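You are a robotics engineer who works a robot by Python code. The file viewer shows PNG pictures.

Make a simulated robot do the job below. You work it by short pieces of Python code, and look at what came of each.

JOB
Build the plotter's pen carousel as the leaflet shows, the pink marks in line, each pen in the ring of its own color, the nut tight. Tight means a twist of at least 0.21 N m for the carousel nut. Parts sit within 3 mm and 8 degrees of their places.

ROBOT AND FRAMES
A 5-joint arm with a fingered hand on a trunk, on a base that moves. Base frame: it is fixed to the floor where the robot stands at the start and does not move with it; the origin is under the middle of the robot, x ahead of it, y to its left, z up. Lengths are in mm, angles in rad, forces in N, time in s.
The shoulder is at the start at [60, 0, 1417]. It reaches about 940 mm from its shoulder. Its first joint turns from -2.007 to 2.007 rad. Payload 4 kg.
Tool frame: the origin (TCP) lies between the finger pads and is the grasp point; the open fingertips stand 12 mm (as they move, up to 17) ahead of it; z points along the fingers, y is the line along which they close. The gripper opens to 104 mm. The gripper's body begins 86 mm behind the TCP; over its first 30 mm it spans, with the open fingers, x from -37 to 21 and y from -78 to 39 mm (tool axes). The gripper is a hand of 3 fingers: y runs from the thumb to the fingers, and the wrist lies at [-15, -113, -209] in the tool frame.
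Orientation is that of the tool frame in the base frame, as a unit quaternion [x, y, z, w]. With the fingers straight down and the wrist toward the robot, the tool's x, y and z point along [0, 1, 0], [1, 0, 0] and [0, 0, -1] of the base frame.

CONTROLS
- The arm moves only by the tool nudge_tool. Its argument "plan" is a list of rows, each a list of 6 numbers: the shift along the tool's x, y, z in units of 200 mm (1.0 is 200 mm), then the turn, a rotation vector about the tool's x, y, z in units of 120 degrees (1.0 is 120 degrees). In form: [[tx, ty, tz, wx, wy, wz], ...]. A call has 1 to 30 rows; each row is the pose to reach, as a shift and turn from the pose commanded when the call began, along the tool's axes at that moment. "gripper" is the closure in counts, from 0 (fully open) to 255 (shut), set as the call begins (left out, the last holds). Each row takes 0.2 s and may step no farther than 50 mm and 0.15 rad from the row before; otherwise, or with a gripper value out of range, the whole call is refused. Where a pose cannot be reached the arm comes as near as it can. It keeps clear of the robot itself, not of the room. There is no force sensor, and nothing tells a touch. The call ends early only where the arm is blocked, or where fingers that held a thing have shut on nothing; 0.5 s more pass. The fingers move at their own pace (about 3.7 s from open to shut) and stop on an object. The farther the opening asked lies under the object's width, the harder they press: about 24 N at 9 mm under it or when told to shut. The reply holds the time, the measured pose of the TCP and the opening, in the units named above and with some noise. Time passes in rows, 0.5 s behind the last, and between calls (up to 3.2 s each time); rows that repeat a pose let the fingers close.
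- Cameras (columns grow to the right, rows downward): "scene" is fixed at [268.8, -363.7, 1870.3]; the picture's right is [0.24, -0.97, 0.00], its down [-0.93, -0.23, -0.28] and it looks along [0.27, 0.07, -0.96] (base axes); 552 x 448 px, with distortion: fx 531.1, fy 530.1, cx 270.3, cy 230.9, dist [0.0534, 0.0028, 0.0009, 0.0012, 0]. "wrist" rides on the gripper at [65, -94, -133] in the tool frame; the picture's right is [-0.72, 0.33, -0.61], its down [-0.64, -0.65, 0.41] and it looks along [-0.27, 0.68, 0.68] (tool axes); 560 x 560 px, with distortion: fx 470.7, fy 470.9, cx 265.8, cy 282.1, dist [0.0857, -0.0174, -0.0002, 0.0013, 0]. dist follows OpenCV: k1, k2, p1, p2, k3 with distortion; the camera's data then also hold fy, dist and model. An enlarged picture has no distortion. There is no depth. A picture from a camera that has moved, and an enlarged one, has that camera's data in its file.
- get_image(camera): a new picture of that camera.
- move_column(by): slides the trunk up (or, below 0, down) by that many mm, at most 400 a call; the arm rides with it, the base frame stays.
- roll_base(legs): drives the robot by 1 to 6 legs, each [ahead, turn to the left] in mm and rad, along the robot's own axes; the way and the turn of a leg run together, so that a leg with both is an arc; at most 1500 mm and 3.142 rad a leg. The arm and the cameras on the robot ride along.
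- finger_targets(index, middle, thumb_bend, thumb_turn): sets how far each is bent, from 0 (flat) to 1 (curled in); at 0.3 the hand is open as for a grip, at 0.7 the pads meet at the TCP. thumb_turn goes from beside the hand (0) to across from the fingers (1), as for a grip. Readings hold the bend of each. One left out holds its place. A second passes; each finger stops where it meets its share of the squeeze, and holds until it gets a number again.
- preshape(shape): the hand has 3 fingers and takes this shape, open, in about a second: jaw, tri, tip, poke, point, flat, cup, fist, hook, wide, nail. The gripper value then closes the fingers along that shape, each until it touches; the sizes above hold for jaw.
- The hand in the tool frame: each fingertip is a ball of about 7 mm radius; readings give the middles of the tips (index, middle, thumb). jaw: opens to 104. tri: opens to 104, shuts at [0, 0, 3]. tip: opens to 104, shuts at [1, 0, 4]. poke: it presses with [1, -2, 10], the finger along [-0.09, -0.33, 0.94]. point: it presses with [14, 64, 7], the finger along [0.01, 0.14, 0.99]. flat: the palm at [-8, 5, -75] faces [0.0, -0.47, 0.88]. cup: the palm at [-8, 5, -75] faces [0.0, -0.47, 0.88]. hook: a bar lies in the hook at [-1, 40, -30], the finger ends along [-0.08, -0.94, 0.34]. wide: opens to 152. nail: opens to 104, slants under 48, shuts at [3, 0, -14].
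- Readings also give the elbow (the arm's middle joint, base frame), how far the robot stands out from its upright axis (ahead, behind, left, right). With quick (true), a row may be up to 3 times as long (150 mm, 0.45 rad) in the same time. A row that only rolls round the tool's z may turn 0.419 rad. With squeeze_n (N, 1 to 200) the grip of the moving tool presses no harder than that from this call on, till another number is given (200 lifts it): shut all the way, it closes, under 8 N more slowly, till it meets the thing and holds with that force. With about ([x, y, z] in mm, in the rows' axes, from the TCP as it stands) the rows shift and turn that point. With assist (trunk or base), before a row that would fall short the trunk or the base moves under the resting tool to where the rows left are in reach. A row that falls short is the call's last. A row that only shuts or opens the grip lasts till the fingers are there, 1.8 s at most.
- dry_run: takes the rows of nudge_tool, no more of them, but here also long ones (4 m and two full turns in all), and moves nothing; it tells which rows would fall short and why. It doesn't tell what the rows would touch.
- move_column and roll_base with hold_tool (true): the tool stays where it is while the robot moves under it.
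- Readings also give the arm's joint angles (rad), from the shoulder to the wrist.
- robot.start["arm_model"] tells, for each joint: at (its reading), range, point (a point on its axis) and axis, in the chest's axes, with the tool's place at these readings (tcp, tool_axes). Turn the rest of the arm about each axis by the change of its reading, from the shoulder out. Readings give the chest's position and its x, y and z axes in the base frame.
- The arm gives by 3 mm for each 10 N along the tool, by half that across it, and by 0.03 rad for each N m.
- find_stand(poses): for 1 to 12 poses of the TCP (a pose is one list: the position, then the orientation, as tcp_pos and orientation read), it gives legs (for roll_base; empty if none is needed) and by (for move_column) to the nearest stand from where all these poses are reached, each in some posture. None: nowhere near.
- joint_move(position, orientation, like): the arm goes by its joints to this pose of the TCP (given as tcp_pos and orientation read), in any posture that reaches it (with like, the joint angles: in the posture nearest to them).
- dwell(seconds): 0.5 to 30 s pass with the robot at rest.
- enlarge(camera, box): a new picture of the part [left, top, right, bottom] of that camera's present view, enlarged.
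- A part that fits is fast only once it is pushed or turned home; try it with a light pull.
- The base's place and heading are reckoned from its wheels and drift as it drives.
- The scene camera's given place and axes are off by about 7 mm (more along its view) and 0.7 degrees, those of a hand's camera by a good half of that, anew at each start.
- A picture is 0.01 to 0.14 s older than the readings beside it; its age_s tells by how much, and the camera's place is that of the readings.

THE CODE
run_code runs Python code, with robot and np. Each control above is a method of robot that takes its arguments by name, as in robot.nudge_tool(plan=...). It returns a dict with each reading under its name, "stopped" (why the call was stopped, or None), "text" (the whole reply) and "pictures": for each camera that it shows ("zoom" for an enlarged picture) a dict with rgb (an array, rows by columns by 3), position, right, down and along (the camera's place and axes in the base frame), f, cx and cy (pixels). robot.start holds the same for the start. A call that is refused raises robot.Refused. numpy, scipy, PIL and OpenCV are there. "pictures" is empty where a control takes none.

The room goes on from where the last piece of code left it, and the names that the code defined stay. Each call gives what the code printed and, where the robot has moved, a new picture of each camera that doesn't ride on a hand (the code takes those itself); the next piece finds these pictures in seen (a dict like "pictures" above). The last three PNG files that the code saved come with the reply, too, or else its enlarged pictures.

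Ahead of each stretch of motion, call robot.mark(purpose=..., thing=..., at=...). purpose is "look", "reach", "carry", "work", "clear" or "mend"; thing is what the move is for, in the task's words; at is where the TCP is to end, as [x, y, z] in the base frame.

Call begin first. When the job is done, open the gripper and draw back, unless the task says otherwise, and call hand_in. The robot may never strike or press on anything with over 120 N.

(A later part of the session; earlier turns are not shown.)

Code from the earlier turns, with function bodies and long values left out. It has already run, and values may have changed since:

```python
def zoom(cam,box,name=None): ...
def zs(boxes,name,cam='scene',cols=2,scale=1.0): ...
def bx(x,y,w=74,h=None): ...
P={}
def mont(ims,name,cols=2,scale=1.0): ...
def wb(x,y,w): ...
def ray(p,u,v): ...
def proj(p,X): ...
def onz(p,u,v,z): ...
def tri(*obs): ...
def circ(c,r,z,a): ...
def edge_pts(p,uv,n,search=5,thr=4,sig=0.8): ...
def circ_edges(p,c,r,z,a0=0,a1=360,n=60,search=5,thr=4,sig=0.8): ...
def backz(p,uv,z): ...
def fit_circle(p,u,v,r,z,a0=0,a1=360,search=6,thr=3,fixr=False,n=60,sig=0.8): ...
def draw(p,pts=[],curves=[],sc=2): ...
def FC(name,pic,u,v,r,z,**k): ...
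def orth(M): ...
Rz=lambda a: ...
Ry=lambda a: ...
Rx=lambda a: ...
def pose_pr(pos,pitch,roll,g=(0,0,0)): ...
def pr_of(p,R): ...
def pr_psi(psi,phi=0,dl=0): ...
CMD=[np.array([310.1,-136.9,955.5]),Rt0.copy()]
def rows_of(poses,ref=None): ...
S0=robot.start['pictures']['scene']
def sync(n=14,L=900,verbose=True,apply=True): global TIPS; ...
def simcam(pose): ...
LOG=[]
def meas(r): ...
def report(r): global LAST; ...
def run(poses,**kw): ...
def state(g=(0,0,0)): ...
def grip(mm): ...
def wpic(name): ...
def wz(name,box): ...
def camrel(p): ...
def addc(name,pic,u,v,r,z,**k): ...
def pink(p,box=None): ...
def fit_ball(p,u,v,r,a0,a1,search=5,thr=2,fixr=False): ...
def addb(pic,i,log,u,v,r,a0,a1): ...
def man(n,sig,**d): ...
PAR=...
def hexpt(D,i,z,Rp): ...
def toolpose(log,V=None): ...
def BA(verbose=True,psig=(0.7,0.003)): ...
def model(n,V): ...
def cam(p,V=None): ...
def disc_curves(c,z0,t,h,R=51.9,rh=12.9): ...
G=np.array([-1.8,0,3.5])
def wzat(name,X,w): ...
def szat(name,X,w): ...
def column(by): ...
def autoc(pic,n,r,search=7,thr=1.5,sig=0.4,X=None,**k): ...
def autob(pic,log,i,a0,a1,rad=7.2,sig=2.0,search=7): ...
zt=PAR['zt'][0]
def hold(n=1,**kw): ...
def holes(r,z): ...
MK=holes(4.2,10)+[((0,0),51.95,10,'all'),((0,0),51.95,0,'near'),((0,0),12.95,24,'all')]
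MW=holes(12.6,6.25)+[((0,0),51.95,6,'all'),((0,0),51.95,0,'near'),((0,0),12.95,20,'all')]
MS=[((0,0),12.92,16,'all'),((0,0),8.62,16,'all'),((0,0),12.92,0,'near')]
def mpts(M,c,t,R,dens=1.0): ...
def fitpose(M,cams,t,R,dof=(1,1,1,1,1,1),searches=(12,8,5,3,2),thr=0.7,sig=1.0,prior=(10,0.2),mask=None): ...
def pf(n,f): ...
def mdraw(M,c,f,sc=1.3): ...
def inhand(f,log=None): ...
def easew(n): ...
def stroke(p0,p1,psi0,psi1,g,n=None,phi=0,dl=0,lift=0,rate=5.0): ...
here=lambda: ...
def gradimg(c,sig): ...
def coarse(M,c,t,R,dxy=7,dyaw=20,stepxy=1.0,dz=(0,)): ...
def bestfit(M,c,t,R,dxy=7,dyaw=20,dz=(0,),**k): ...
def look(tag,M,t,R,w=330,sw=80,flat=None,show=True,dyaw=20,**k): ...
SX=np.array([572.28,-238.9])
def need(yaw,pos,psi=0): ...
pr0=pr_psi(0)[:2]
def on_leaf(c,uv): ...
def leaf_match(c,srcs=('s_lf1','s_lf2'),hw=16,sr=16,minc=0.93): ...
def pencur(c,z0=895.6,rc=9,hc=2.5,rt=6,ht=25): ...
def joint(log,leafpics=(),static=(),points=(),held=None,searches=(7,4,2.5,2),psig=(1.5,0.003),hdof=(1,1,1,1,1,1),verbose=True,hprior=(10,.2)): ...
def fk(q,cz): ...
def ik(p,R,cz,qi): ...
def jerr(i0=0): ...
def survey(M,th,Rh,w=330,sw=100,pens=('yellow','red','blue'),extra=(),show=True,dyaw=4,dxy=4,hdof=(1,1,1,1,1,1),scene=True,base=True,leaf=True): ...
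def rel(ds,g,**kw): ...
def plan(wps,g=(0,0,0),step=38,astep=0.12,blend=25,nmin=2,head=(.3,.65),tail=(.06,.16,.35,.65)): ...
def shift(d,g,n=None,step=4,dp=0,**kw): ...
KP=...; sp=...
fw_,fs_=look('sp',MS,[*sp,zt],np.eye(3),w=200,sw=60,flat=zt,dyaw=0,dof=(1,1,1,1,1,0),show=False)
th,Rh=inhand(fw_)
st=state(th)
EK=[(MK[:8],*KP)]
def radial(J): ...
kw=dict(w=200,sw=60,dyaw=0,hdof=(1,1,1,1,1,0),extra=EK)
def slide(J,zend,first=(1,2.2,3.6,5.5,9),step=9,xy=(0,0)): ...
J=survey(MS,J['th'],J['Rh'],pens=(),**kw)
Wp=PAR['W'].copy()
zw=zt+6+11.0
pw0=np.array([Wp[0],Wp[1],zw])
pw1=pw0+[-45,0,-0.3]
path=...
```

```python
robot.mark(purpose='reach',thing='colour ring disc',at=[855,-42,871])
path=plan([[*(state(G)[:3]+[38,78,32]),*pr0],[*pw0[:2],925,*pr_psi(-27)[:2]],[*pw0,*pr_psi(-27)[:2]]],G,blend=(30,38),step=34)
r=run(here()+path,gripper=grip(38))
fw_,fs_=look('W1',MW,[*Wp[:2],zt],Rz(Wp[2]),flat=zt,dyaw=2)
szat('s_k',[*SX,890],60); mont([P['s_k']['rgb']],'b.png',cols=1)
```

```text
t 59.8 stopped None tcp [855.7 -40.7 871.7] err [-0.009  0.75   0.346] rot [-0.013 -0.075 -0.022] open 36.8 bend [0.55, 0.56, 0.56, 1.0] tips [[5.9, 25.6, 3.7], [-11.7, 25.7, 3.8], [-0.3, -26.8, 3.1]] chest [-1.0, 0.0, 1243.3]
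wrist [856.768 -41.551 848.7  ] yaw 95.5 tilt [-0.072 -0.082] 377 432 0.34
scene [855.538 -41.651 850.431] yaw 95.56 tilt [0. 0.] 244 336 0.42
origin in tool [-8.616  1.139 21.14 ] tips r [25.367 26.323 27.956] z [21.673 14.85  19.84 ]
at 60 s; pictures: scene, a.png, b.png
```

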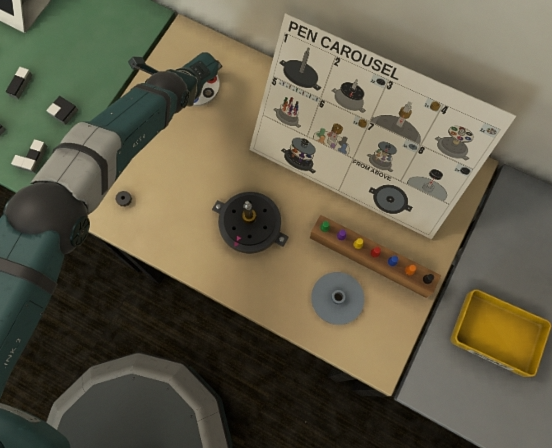

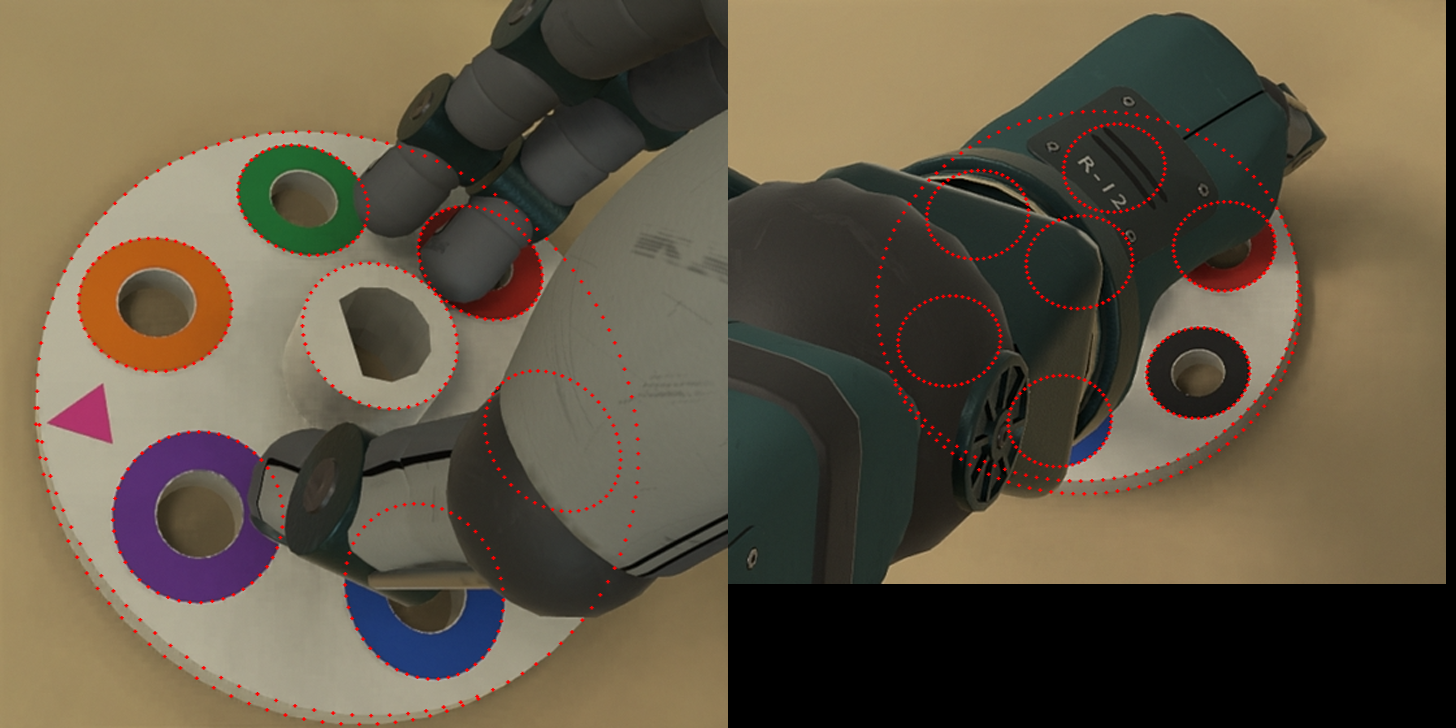

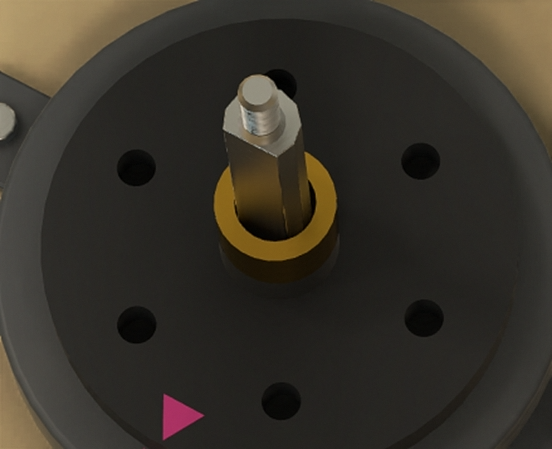

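```python
robot.mark(purpose='work',thing='colour ring disc: turn its pink mark into line',at=[810,-42,870])
pw0b=pw0+[0.8,0,-1.2]; pw1=pw0b+[-45,0,0]
r=run([pose_pr(pw0b,*pr_psi(-27)[:2],G)[:2]]*4,gripper=255,squeeze_n=8)
r=run(stroke(pw0b,pw1,-27,27,G))
fw_,fs_=look('W2',MW,[*pw1[:2],zt],Rz(Wp[2]+np.radians(52)),flat=zt)
print(need(fs_['yaw'],fs_['t']))
```

```text
t 61.1 stopped None tcp [857.3 -42.8 871.4] err [ 0.791 -1.35   1.246] rot [-0.013 -0.075 -0.027] open 24.0 bend [0.63, 0.61, 0.6, 1.0] tips [[6.2, 16.4, 3.6], [-11.0, 18.6, 2.5], [-0.1, -20.8, 3.2]] chest [-1.1, -0.2, 1243.3]
t 64.1 stopped None tcp [811.1 -37.7 870.4] err [1.013 1.287 1.628] rot [-0.085 -0.256  0.09 ] open 20.0 bend [0.65, 0.64, 0.61, 1.0] tips [[6.5, 14.3, 4.3], [-11.1, 15.3, 3.6], [0.9, -18.9, 2.8]] chest [-0.3, 0.1, 1243.0]
wrist [811.859 -43.772 848.846] yaw 137.14 tilt [ 0.215 -0.03 ] 407 462 0.35
scene [811.778 -44.401 850.431] yaw 137.14 tilt [0. 0.] 405 482 0.31
origin in tool [ 2.953 -1.151 21.241] tips r [18.254 17.453 18.593] z [14.321 21.787 17.709]
50.338736388908586
at 64 s; pictures: scene, a.png
```

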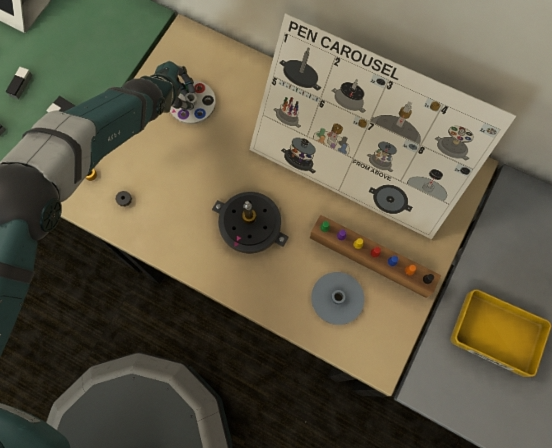

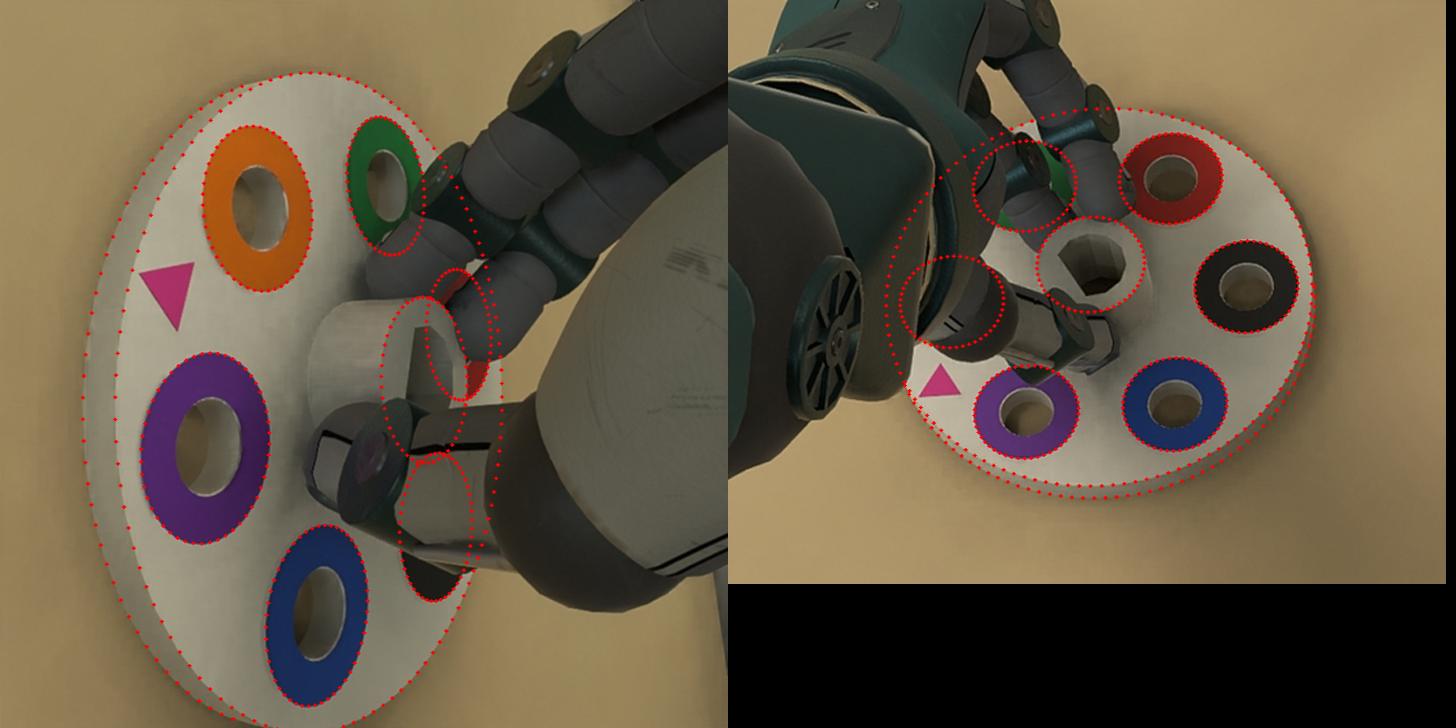

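```python
G2=np.array([-3.0,0,3.5])
pa=state(G2)[:3]; pw2=np.array([fs_['t'][0]-.3,fs_['t'][1],pw1[2]])
r=run(here()+stroke(pa,pw2,27,-30,G2,rate=5.8,lift=1),gripper=grip(34))
r=hold(1,gripper=255)
fw_,fs_=look('W3',MW,fs_['t'],Rz(np.radians(fs_['yaw'])),flat=zt,dyaw=6,show=False)
r=run(stroke(pw2,pw2-[0,0,.3],-30,21,G2))
fw_,fs_=look('W4',MW,fs_['t'],Rz(np.radians(fs_['yaw']+47)),flat=zt)
print(need(fs_['yaw'],fs_['t']))
```

```text
t 67.7 stopped None tcp [812.7 -42.2 872.6] err [0.532 1.246 1.912] rot [-0.146 -0.362 -0.028] open 35.3 bend [0.57, 0.57, 0.56, 1.0] tips [[6.3, 23.8, 3.9], [-10.7, 23.7, 4.5], [-0.2, -24.9, 3.4]] chest [-0.1, -0.0, 1243.0]
t 69.6 stopped None tcp [813.1 -44.3 872.6] err [ 0.932 -0.854  1.912] rot [-0.073 -0.45  -0.139] open 18.7 bend [0.69, 0.66, 0.59, 1.0] tips [[5.8, 9.5, 4.0], [-11.0, 12.1, 4.1], [-0.6, -23.0, 2.5]] chest [-0.3, 0.1, 1243.0]
wrist [808.193 -42.129 848.66 ] yaw 134.41 tilt [ 0.037 -0.096] 345 412 0.39
scene [807.234 -42.95  850.431] yaw 134.24 tilt [0. 0.] 235 329 0.41
origin in tool [-11.104  -4.7    20.14 ] tips r [16.292 18.093 18.488] z [21.965 14.567 20.361]
t 72.7 stopped None tcp [809.1 -40.4 869.5] err [-1.172  0.309  1.086] rot [ 0.04  -0.138 -0.129] open 17.0 bend [0.7, 0.65, 0.59, 1.0] tips [[6.2, 9.8, 3.1], [-12.3, 12.7, 4.0], [0.2, -21.4, 3.1]] chest [-0.1, -0.0, 1243.0]
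wrist [807.943 -49.01  849.449] yaw 178.26 tilt [0.099 0.037] 382 440 0.34
scene [807.512 -48.303 850.431] yaw 178.23 tilt [0. 0.] 421 484 0.33
origin in tool [-1.539 -4.297 20.839] tips r [18.832 17.787 18.451] z [14.786 19.284 16.425]
8.920544740828348
at 73 s; pictures: scene, a.png
```

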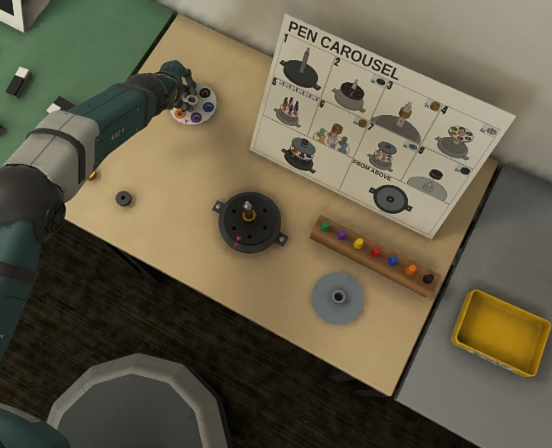

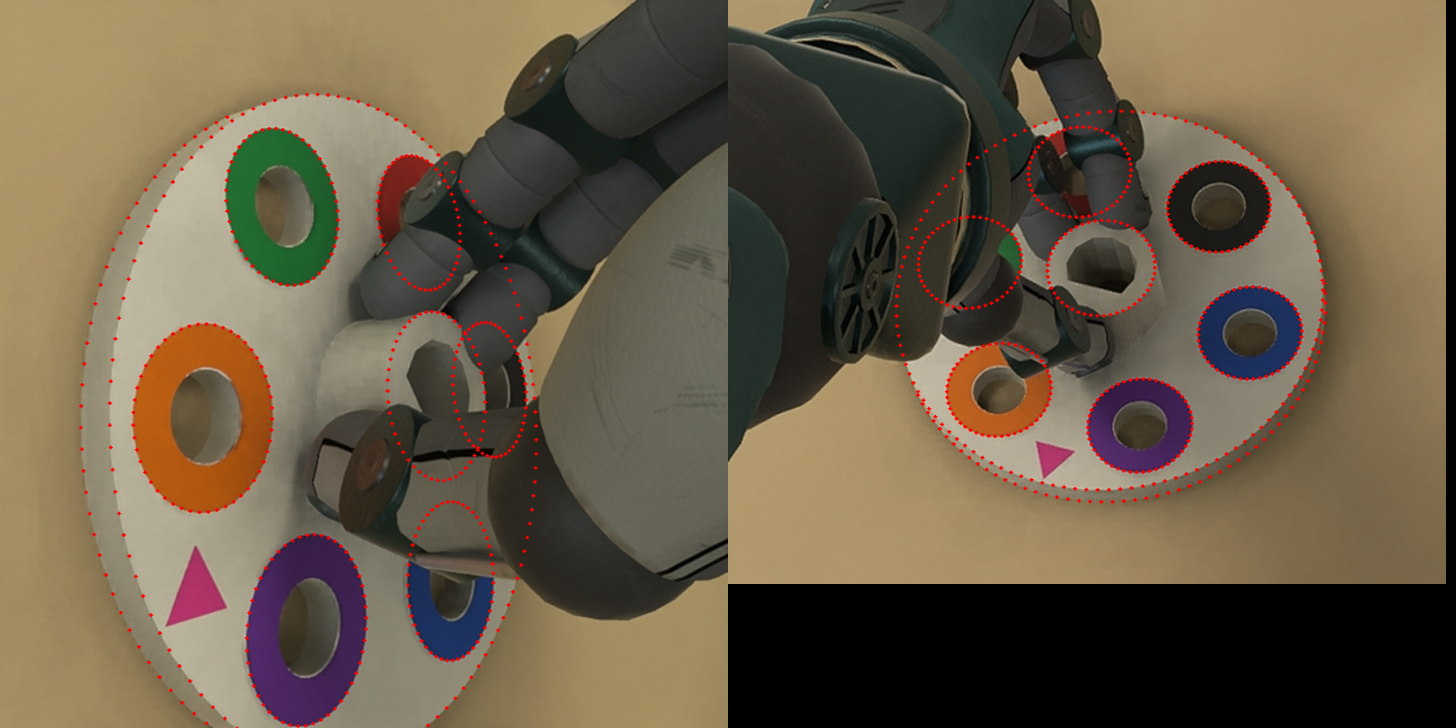

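```python
r=run(stroke(pw2-[0,0,.3],pw2-[0,0,.3],21,30.5,G2,n=4))
fw_,fs_=look('W5',MW,fs_['t'],Rz(np.radians(fs_['yaw']+9)),flat=zt,dyaw=8)
print(need(fs_['yaw'],fs_['t']))
```

```text
t 73.8 stopped None tcp [808.8 -40.1 869.9] err [-0.672  0.564  2.164] rot [ 0.196 -0.218 -0.243] open 17.1 bend [0.7, 0.65, 0.59, 1.0] tips [[6.2, 9.8, 3.1], [-11.1, 12.8, 4.2], [0.2, -21.4, 3.1]] chest [-0.1, -0.1, 1243.0]
wrist [808.829 -49.986 848.966] yaw -174.09 tilt [0.063 0.159] 386 429 0.3
scene [808.605 -49.063 850.431] yaw -174.18 tilt [0. 0.] 426 505 0.3
origin in tool [ 1.33  -4.844 21.476] tips r [19.19  17.894 18.089] z [14.406 21.073 16.907]
1.2812666150831546
at 74 s; pictures: scene, a.png
```

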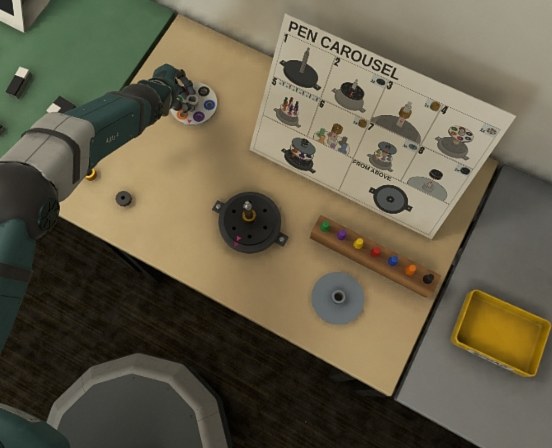

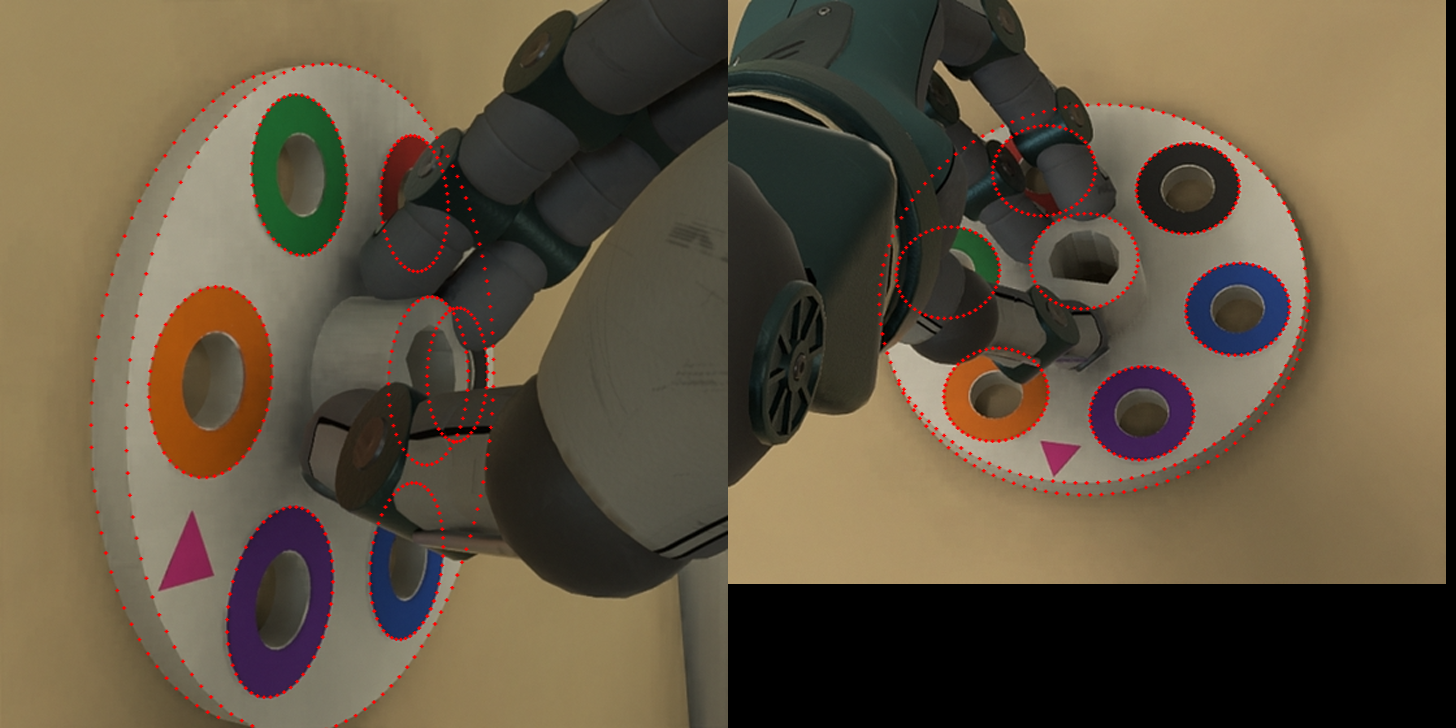

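```python
robot.mark(purpose='reach',thing='colour ring disc',at=[809,-47,869])
G=np.array([-2.4,0.5,3.5])
pa=state(G)[:3]; pw3=np.array([fs_['t'][0]+.5,fs_['t'][1]-.5,zt+6+9.6-1.6])
r=run(here()+stroke(pa,pw3,30.5,0,G,n=7,lift=.7),gripper=grip(35))
r=hold(1,gripper=255,squeeze_n=10)
fw_,fs_=look('W6',MW,fs_['t'],Rz(np.radians(fs_['yaw'])),flat=zt,dyaw=6)
print(need(fs_['yaw'],fs_['t']))
```

```text
t 76.4 stopped None tcp [807.5 -46.8 867.4] err [-1.305  0.33  -0.531] rot [ 0.239 -0.091 -0.195] open 35.0 bend [0.57, 0.57, 0.56, 1.0] tips [[6.3, 23.3, 4.1], [-10.8, 23.7, 3.6], [0.1, -24.6, 3.5]] chest [0.2, -0.1, 1243.0]
t 77.9 stopped None tcp [807.6 -47.1 867.5] err [-1.205  0.03  -0.431] rot [ 0.155 -0.169 -0.033] open 17.0 bend [0.64, 0.64, 0.62, 1.0] tips [[5.7, 14.4, 3.4], [-11.1, 14.7, 3.4], [0.1, -18.6, 2.9]] chest [0.2, -0.0, 1243.0]
wrist [807.303 -50.411 849.201] yaw -175.05 tilt [-0.014 -0.057] 373 445 0.35
scene [806.969 -49.303 850.431] yaw -175.04 tilt [0. 0.] 371 453 0.35
origin in tool [-3.387 -0.647 18.509] tips r [17.559 17.164 18.305] z [15.131 15.123 15.589]
2.1014144553334972
at 78 s; pictures: scene, a.png
```

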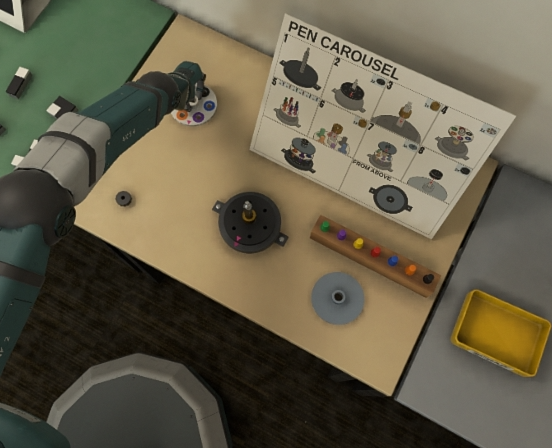

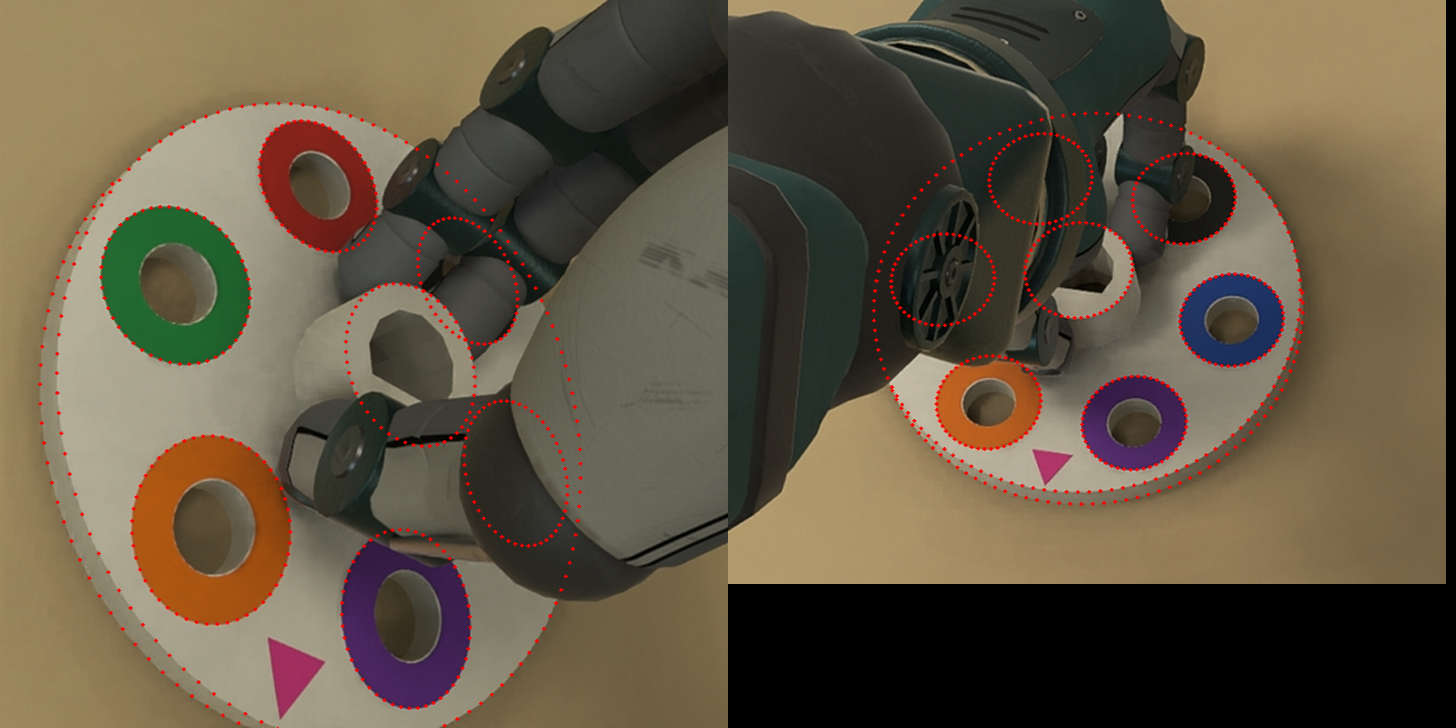

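```python
th,Rh=inhand(fw_); pr=pr_psi(1.1)[:2]
robot.mark(purpose='carry',thing='colour ring disc onto the shaft',at=[573,-237,927])
st=state(th); aim=SX-[0,1.2]
r=run(plan([[st[0]-10,st[1],1008,*pr0],[*aim,1008,*pr],[*aim,980,*pr]],th,blend=(110,40),step=34))
J=survey(MW,th,Rh,dyaw=4,extra=EK)
```

```text
t 81.6 stopped None tcp [ 575.3 -237.3  998.1] err [ 0.885 -0.235 -0.358] rot [0.03  0.142 0.167] open 16.1 bend [0.64, 0.64, 0.62, 1.0] tips [[5.7, 14.4, 3.4], [-11.1, 14.7, 3.4], [0.1, -18.6, 2.9]] chest [-0.4, 0.3, 1243.0]
true-cmd [0.283 0.545 0.221] +- [0.05 0.05 0.12] rot [0.014 0.135 0.224] meas-cmd [ 0.885 -0.235 -0.358] inl 1566 1618
held [ 572.083 -239.316  980.274] yaw 165.54 tilt [1.089 0.792] in tool [-3.356 -1.156 18.461]
offset from shaft [-0.197 -0.416] fit 377 450
at 82 s; pictures: scene, a.png
```

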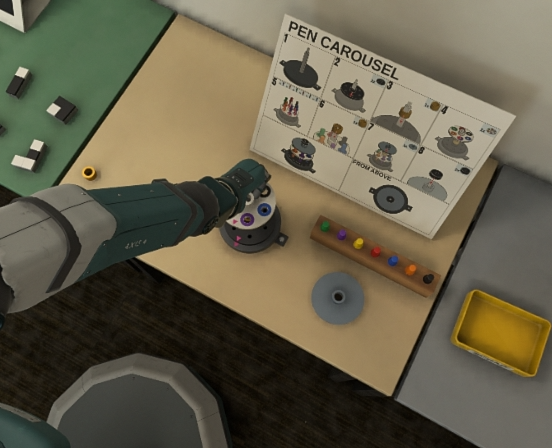

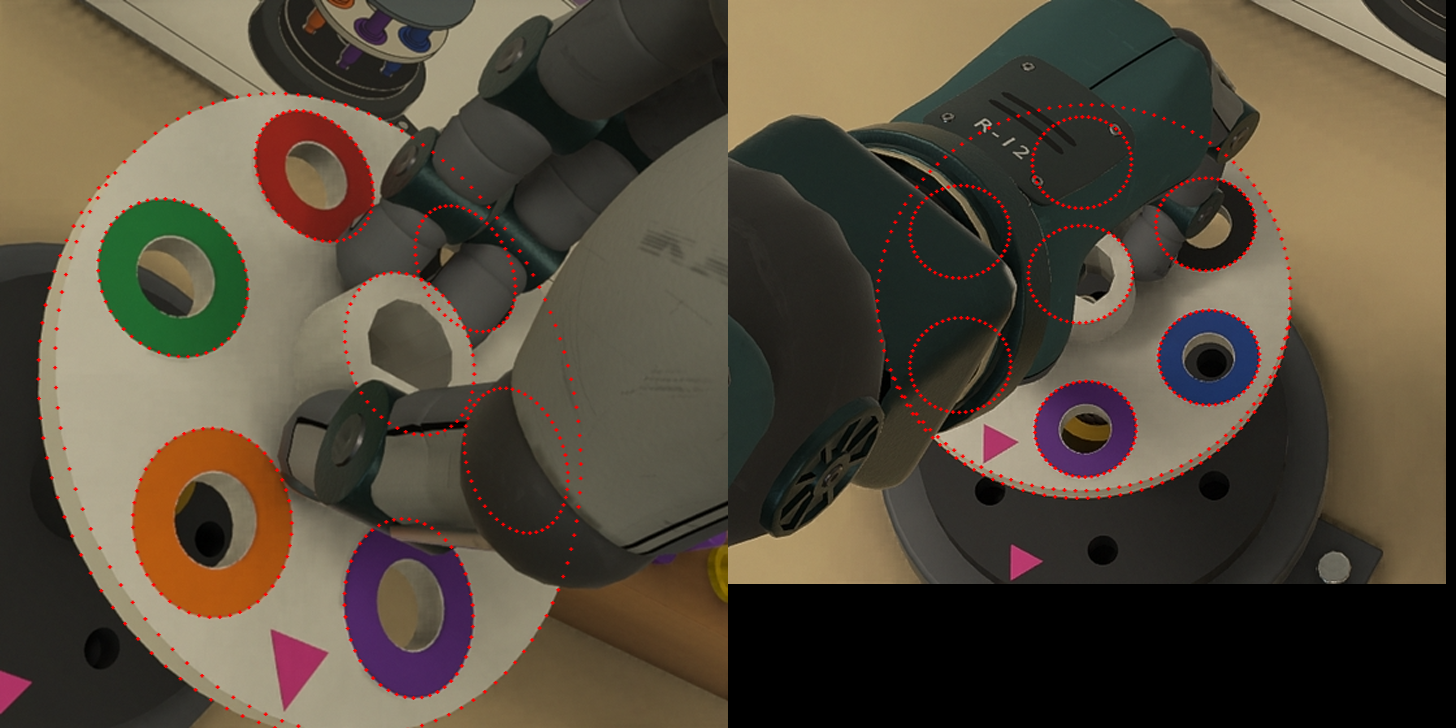

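```python
print(radial(J))
st=state(J['th'])
r=run(plan([st+[0.3,0.2,958.8-J['t'][2],-np.radians(radial(J)[0]),np.radians(0.4)]],J['th'],step=8,tail=(.1,.3,.65)))
J=survey(MW,J['th'],J['Rh'],dyaw=2,extra=EK)
```

```text
(np.float64(0.6277951110860155), np.float64(1.1906600828027374))
t 83.3 stopped None tcp [ 574.8 -236.9  978.1] err [ 0.285 -0.04   1.09 ] rot [ 0.081  0.396 -0.081] open 16.7 bend [0.64, 0.64, 0.62, 1.0] tips [[5.7, 14.4, 3.4], [-11.1, 14.7, 3.4], [1.3, -19.1, 3.1]] chest [-0.5, 0.3, 1243.0]
true-cmd [0.536 0.607 0.96 ] +- [0.05 0.05 0.13] rot [0.204 0.279 0.073] meas-cmd [ 0.285 -0.04   1.09 ] inl 1508 1574
held [ 572.716 -238.773  959.598] yaw 162.4 tilt [0.937 0.735] in tool [-3.106 -1.126 18.396]
offset from shaft [0.436 0.127] fit 385 455
at 83 s; pictures: scene, a.png
```

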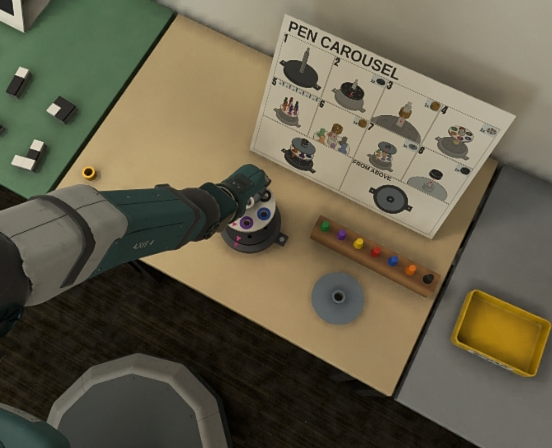

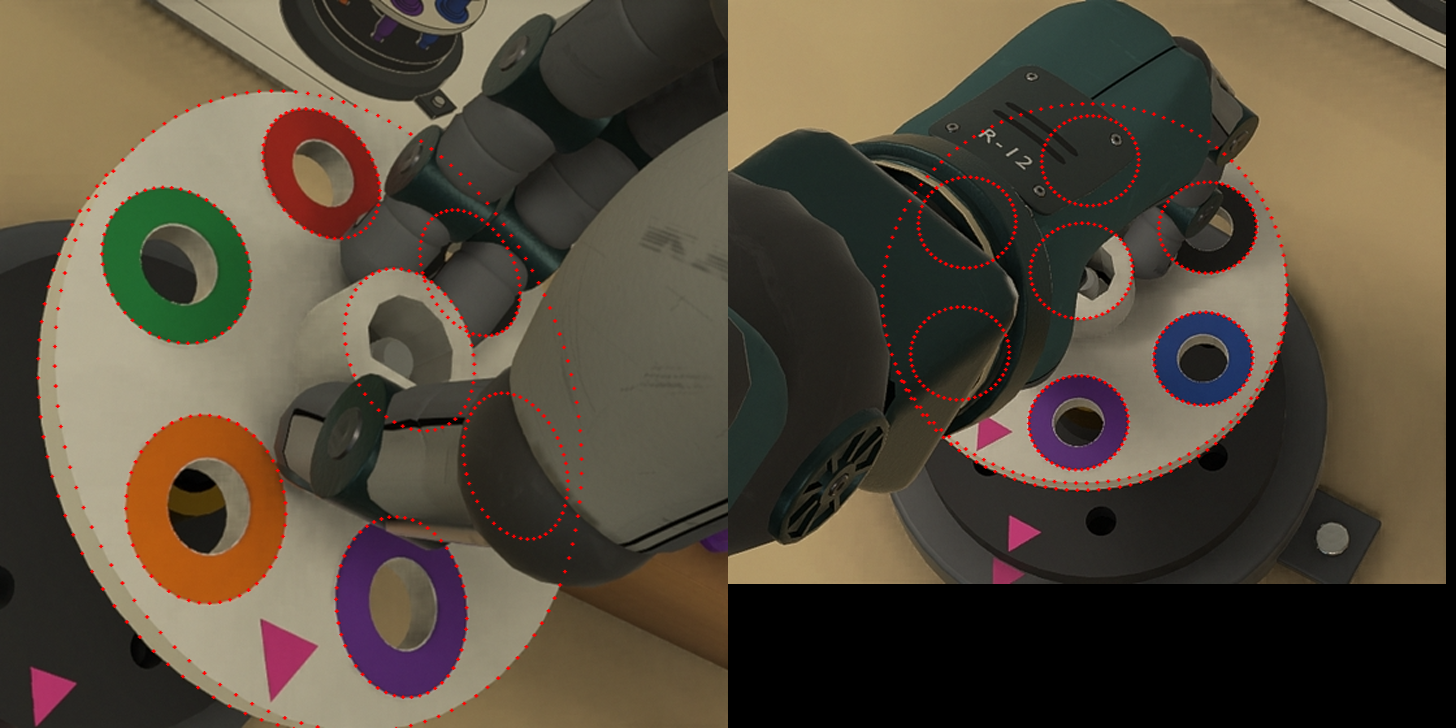

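```python
r=rel([[-.3,-.1,-.6,-.2,-1.2],[-.45,-.15,-1.4,-.3,-2],[-.45,-.15,-2.4,-.3,-2],[-.45,-.15,-3.8,-.3,-2],[-.45,-.15,-5.2,-.3,-2]],J['th'])
J=survey(MW,J['th'],J['Rh'],dyaw=4,extra=EK)
```

```text
t 84.7 stopped None tcp [ 574.2 -236.5  971. ] err [ 0.133  0.048 -0.739] rot [0.003 0.268 0.165] open 16.1 bend [0.64, 0.64, 0.63, 1.0] tips [[5.7, 14.4, 3.4], [-11.1, 14.7, 3.4], [-0.1, -19.4, 3.2]] chest [-0.4, 0.3, 1243.0]
true-cmd [-0.378  0.406  0.123] +- [0.05 0.04 0.13] rot [0.099 0.16  0.099] meas-cmd [ 0.133  0.048 -0.739] inl 1510 1574
held [ 571.575 -239.095  953.341] yaw 165.77 tilt [-0.544  0.585] in tool [-2.968 -0.987 18.614]
offset from shaft [-0.705 -0.195] fit 375 450
at 85 s; pictures: scene, a.png
```

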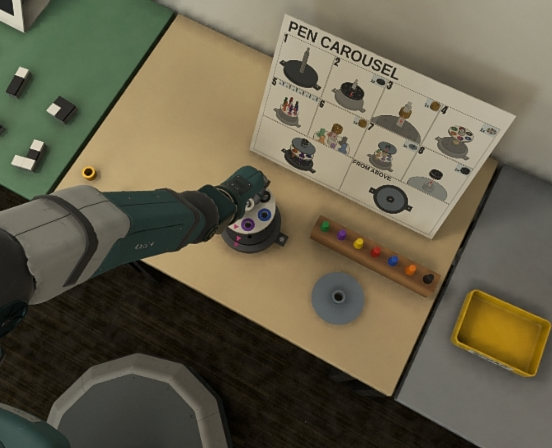

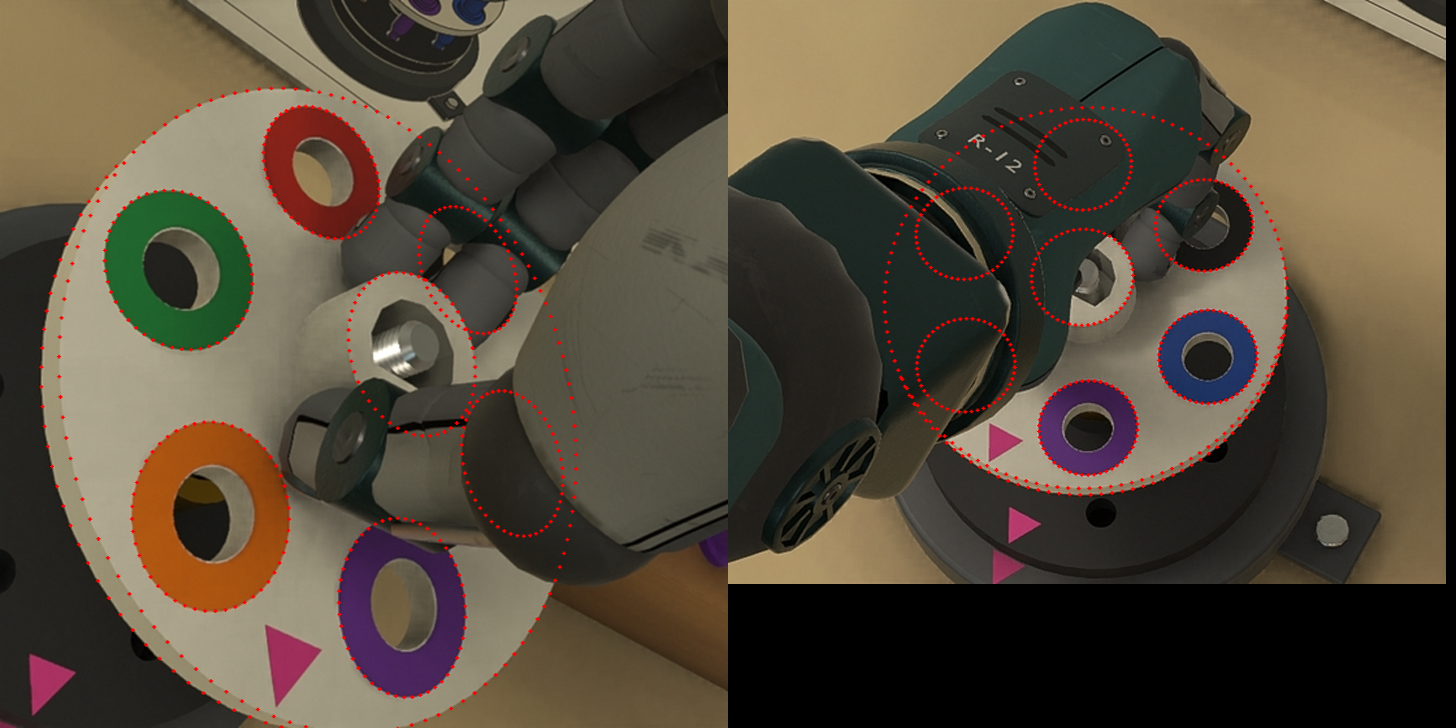

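```python
r=slide(J,908.0,first=(2,6),xy=(0.45,0.15))
J=survey(MW,J['th'],J['Rh'],dyaw=4,extra=EK,pens=())
```

```text
t 86.6 stopped None tcp [ 575.4 -236.6  926.3] err [ 0.885 -0.203 -0.098] rot [ 0.129  0.074 -0.024] open 16.3 bend [0.65, 0.64, 0.62, 1.0] tips [[5.7, 14.4, 3.4], [-11.1, 14.7, 3.4], [-0.1, -19.4, 3.2]] chest [-0.6, 0.3, 1243.0]
true-cmd [0.184 0.738 0.688] +- [0.05 0.05 0.15] rot [0.019 0.113 0.033] meas-cmd [ 0.885 -0.203 -0.098] inl 1186 1239
held [ 572.204 -239.297  908.633] yaw 167.11 tilt [-0.298  1.339] in tool [-3.733 -1.084 18.571]
offset from shaft [-0.076 -0.397] fit 360 437
at 87 s; pictures: scene, a.png
```

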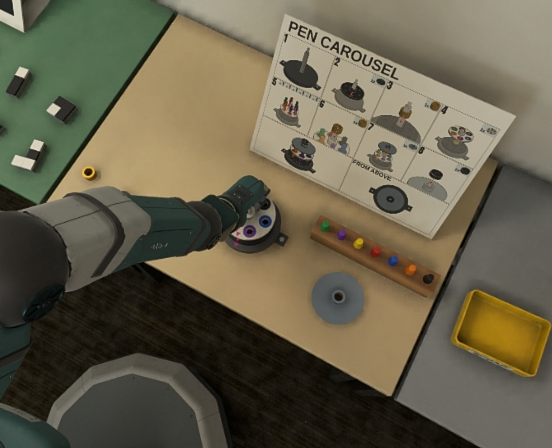

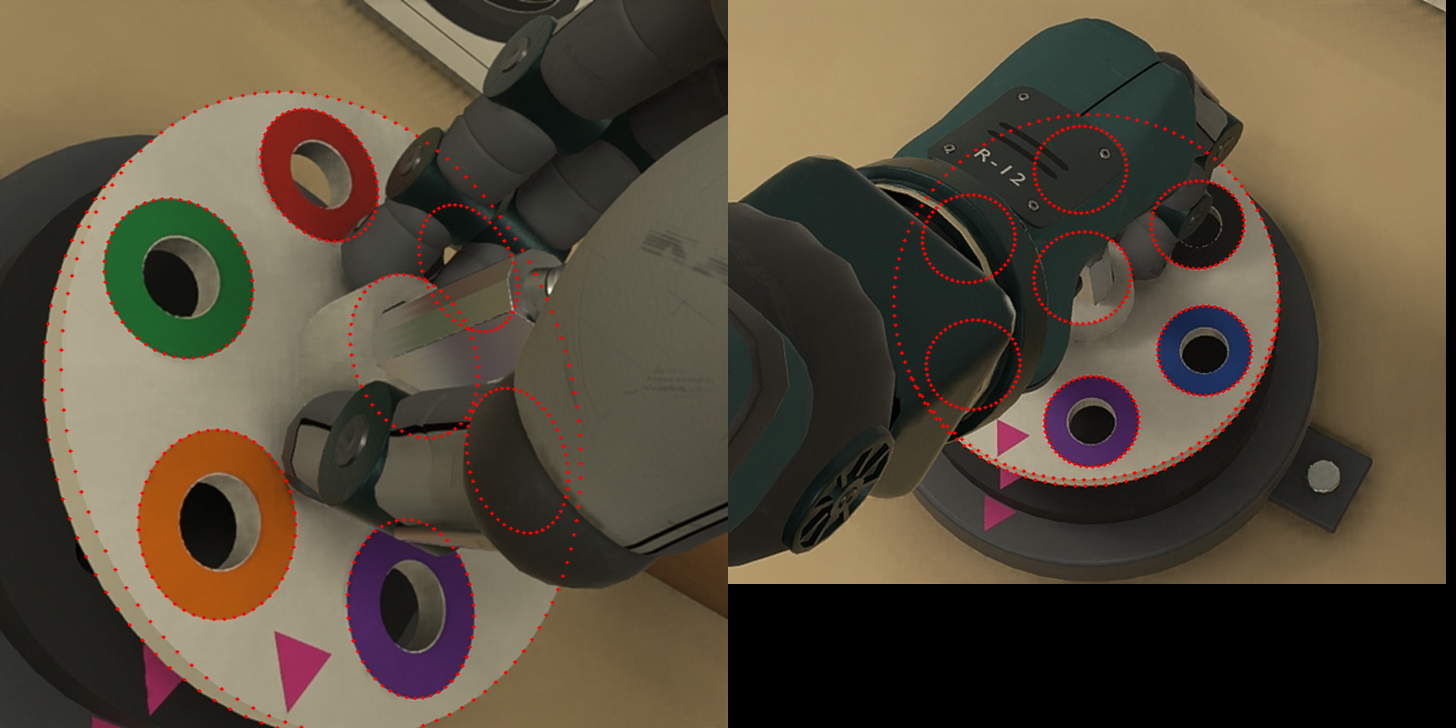

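```python
r=rel([[0,.1,-.3,0,1.2],[0,.2,-.6,0.1,2.2]],J['th'])
J=survey(MW,J['th'],J['Rh'],dyaw=4,extra=EK,pens=(),show=False)
def intool(pic,log,u,v,x):
    o,d=ray(cam(pic),u,v); pp,R=toolpose(log); o=R.T@(o-pp); d=R.T@d; return (o+d*(x-o[0])/d[0]).round(1)
print('open42 tip y28: idx DIP',intool('w3_fing',3,321,46,14.2),intool('s2_hand',2,235,92,-2.2),'mid DIP',intool('s2_hand',2,304,53,-19.2),'idx PIP',intool('w3',3,331,230,14.5),'thumb IP',intool('w3_fing',3,195,498,9.5),intool('s2_hand',2,270,323,-9.5))
print('tip y15: mid PIP',intool('s4_hand',5,257.7,40,-19.7),'mid DIP',intool('s4_hand',5,308.5,113,-19.2),'idx DIP',intool('w4_black',5,438/1.3,172/1.3,14.2),'idx PIP',intool('w4_black',5,540/1.3,69/1.3,14.7),'thumb IP',intool('w4_black',5,375/1.3,458/1.3,9.5),intool('s4_hand',5,1083/1.3-560,367/1.3,-9.5))
print('thumb MCP',intool('w4_black',5,590/1.3,505/1.3,0),intool('s4_hand',5,975/1.3-560,372/1.3,0),tri((cam('w4_black'),590/1.3,505/1.3),(cam('s4_hand'),975/1.3-560,372/1.3)))
pp,R=toolpose(5); print(R.T@(tri((cam('w4_black'),590/1.3,505/1.3),(cam('s4_hand'),975/1.3-560,372/1.3))[0]-pp))
wzat('tmp',on_leaf(cam(S0),[[300,91]])[0],110); wzat('tmp2',on_leaf(cam(S0),[[298,153]])[0],110)
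mont([P['tmp']['rgb'],P['tmp2']['rgb'],zoom('scene',bx(292,87,30))['rgb']],'a.png',cols=3)
```

```text
t 87.4 stopped None tcp [ 575.6 -236.9  926.3] err [ 1.135 -0.216  0.405] rot [-0.217 -0.222  0.142] open 16.3 bend [0.65, 0.64, 0.62, 1.0] tips [[5.7, 14.4, 3.4], [-11.1, 14.7, 3.4], [-0.1, -19.4, 3.2]] chest [-0.6, 0.3, 1243.0]
true-cmd [0.525 0.638 1.199] +- [0.06 0.06 0.16] rot [-0.185 -0.166  0.177] meas-cmd [ 1.135 -0.216  0.405] inl 1161 1205
held [ 572.551 -239.398  908.507] yaw 165.43 tilt [-0.661  0.718] in tool [-3.889 -1.112 18.609]
offset from shaft [ 0.271 -0.498] fit 360 424
open42 tip y28: idx DIP [ 14.2  35.  -10.4] [ -2.2  31.4 -14.7] mid DIP [-19.2  38.7  -9.3] idx PIP [ 14.5  44.5 -30.2] thumb IP [  9.5 -38.7 -18.9] [ -9.5 -36.7 -20.1]
tip y15: mid PIP [-19.7  43.  -31.3] mid DIP [-19.2  29.7  -5.1] idx DIP [14.2 24.6 -9.1] idx PIP [ 14.7  36.4 -29.7] thumb IP [  9.5 -29.5 -18.1] [ -9.5 -27.7 -19.2]
thumb MCP [  0.  -36.3 -48.1] [  0.  -36.4 -49.2] (array([612.607, -46.874, 920.083]), [0.26, 0.26])
[  0.297 -36.298 -48.536]
at 87 s; pictures: scene, a.png
```

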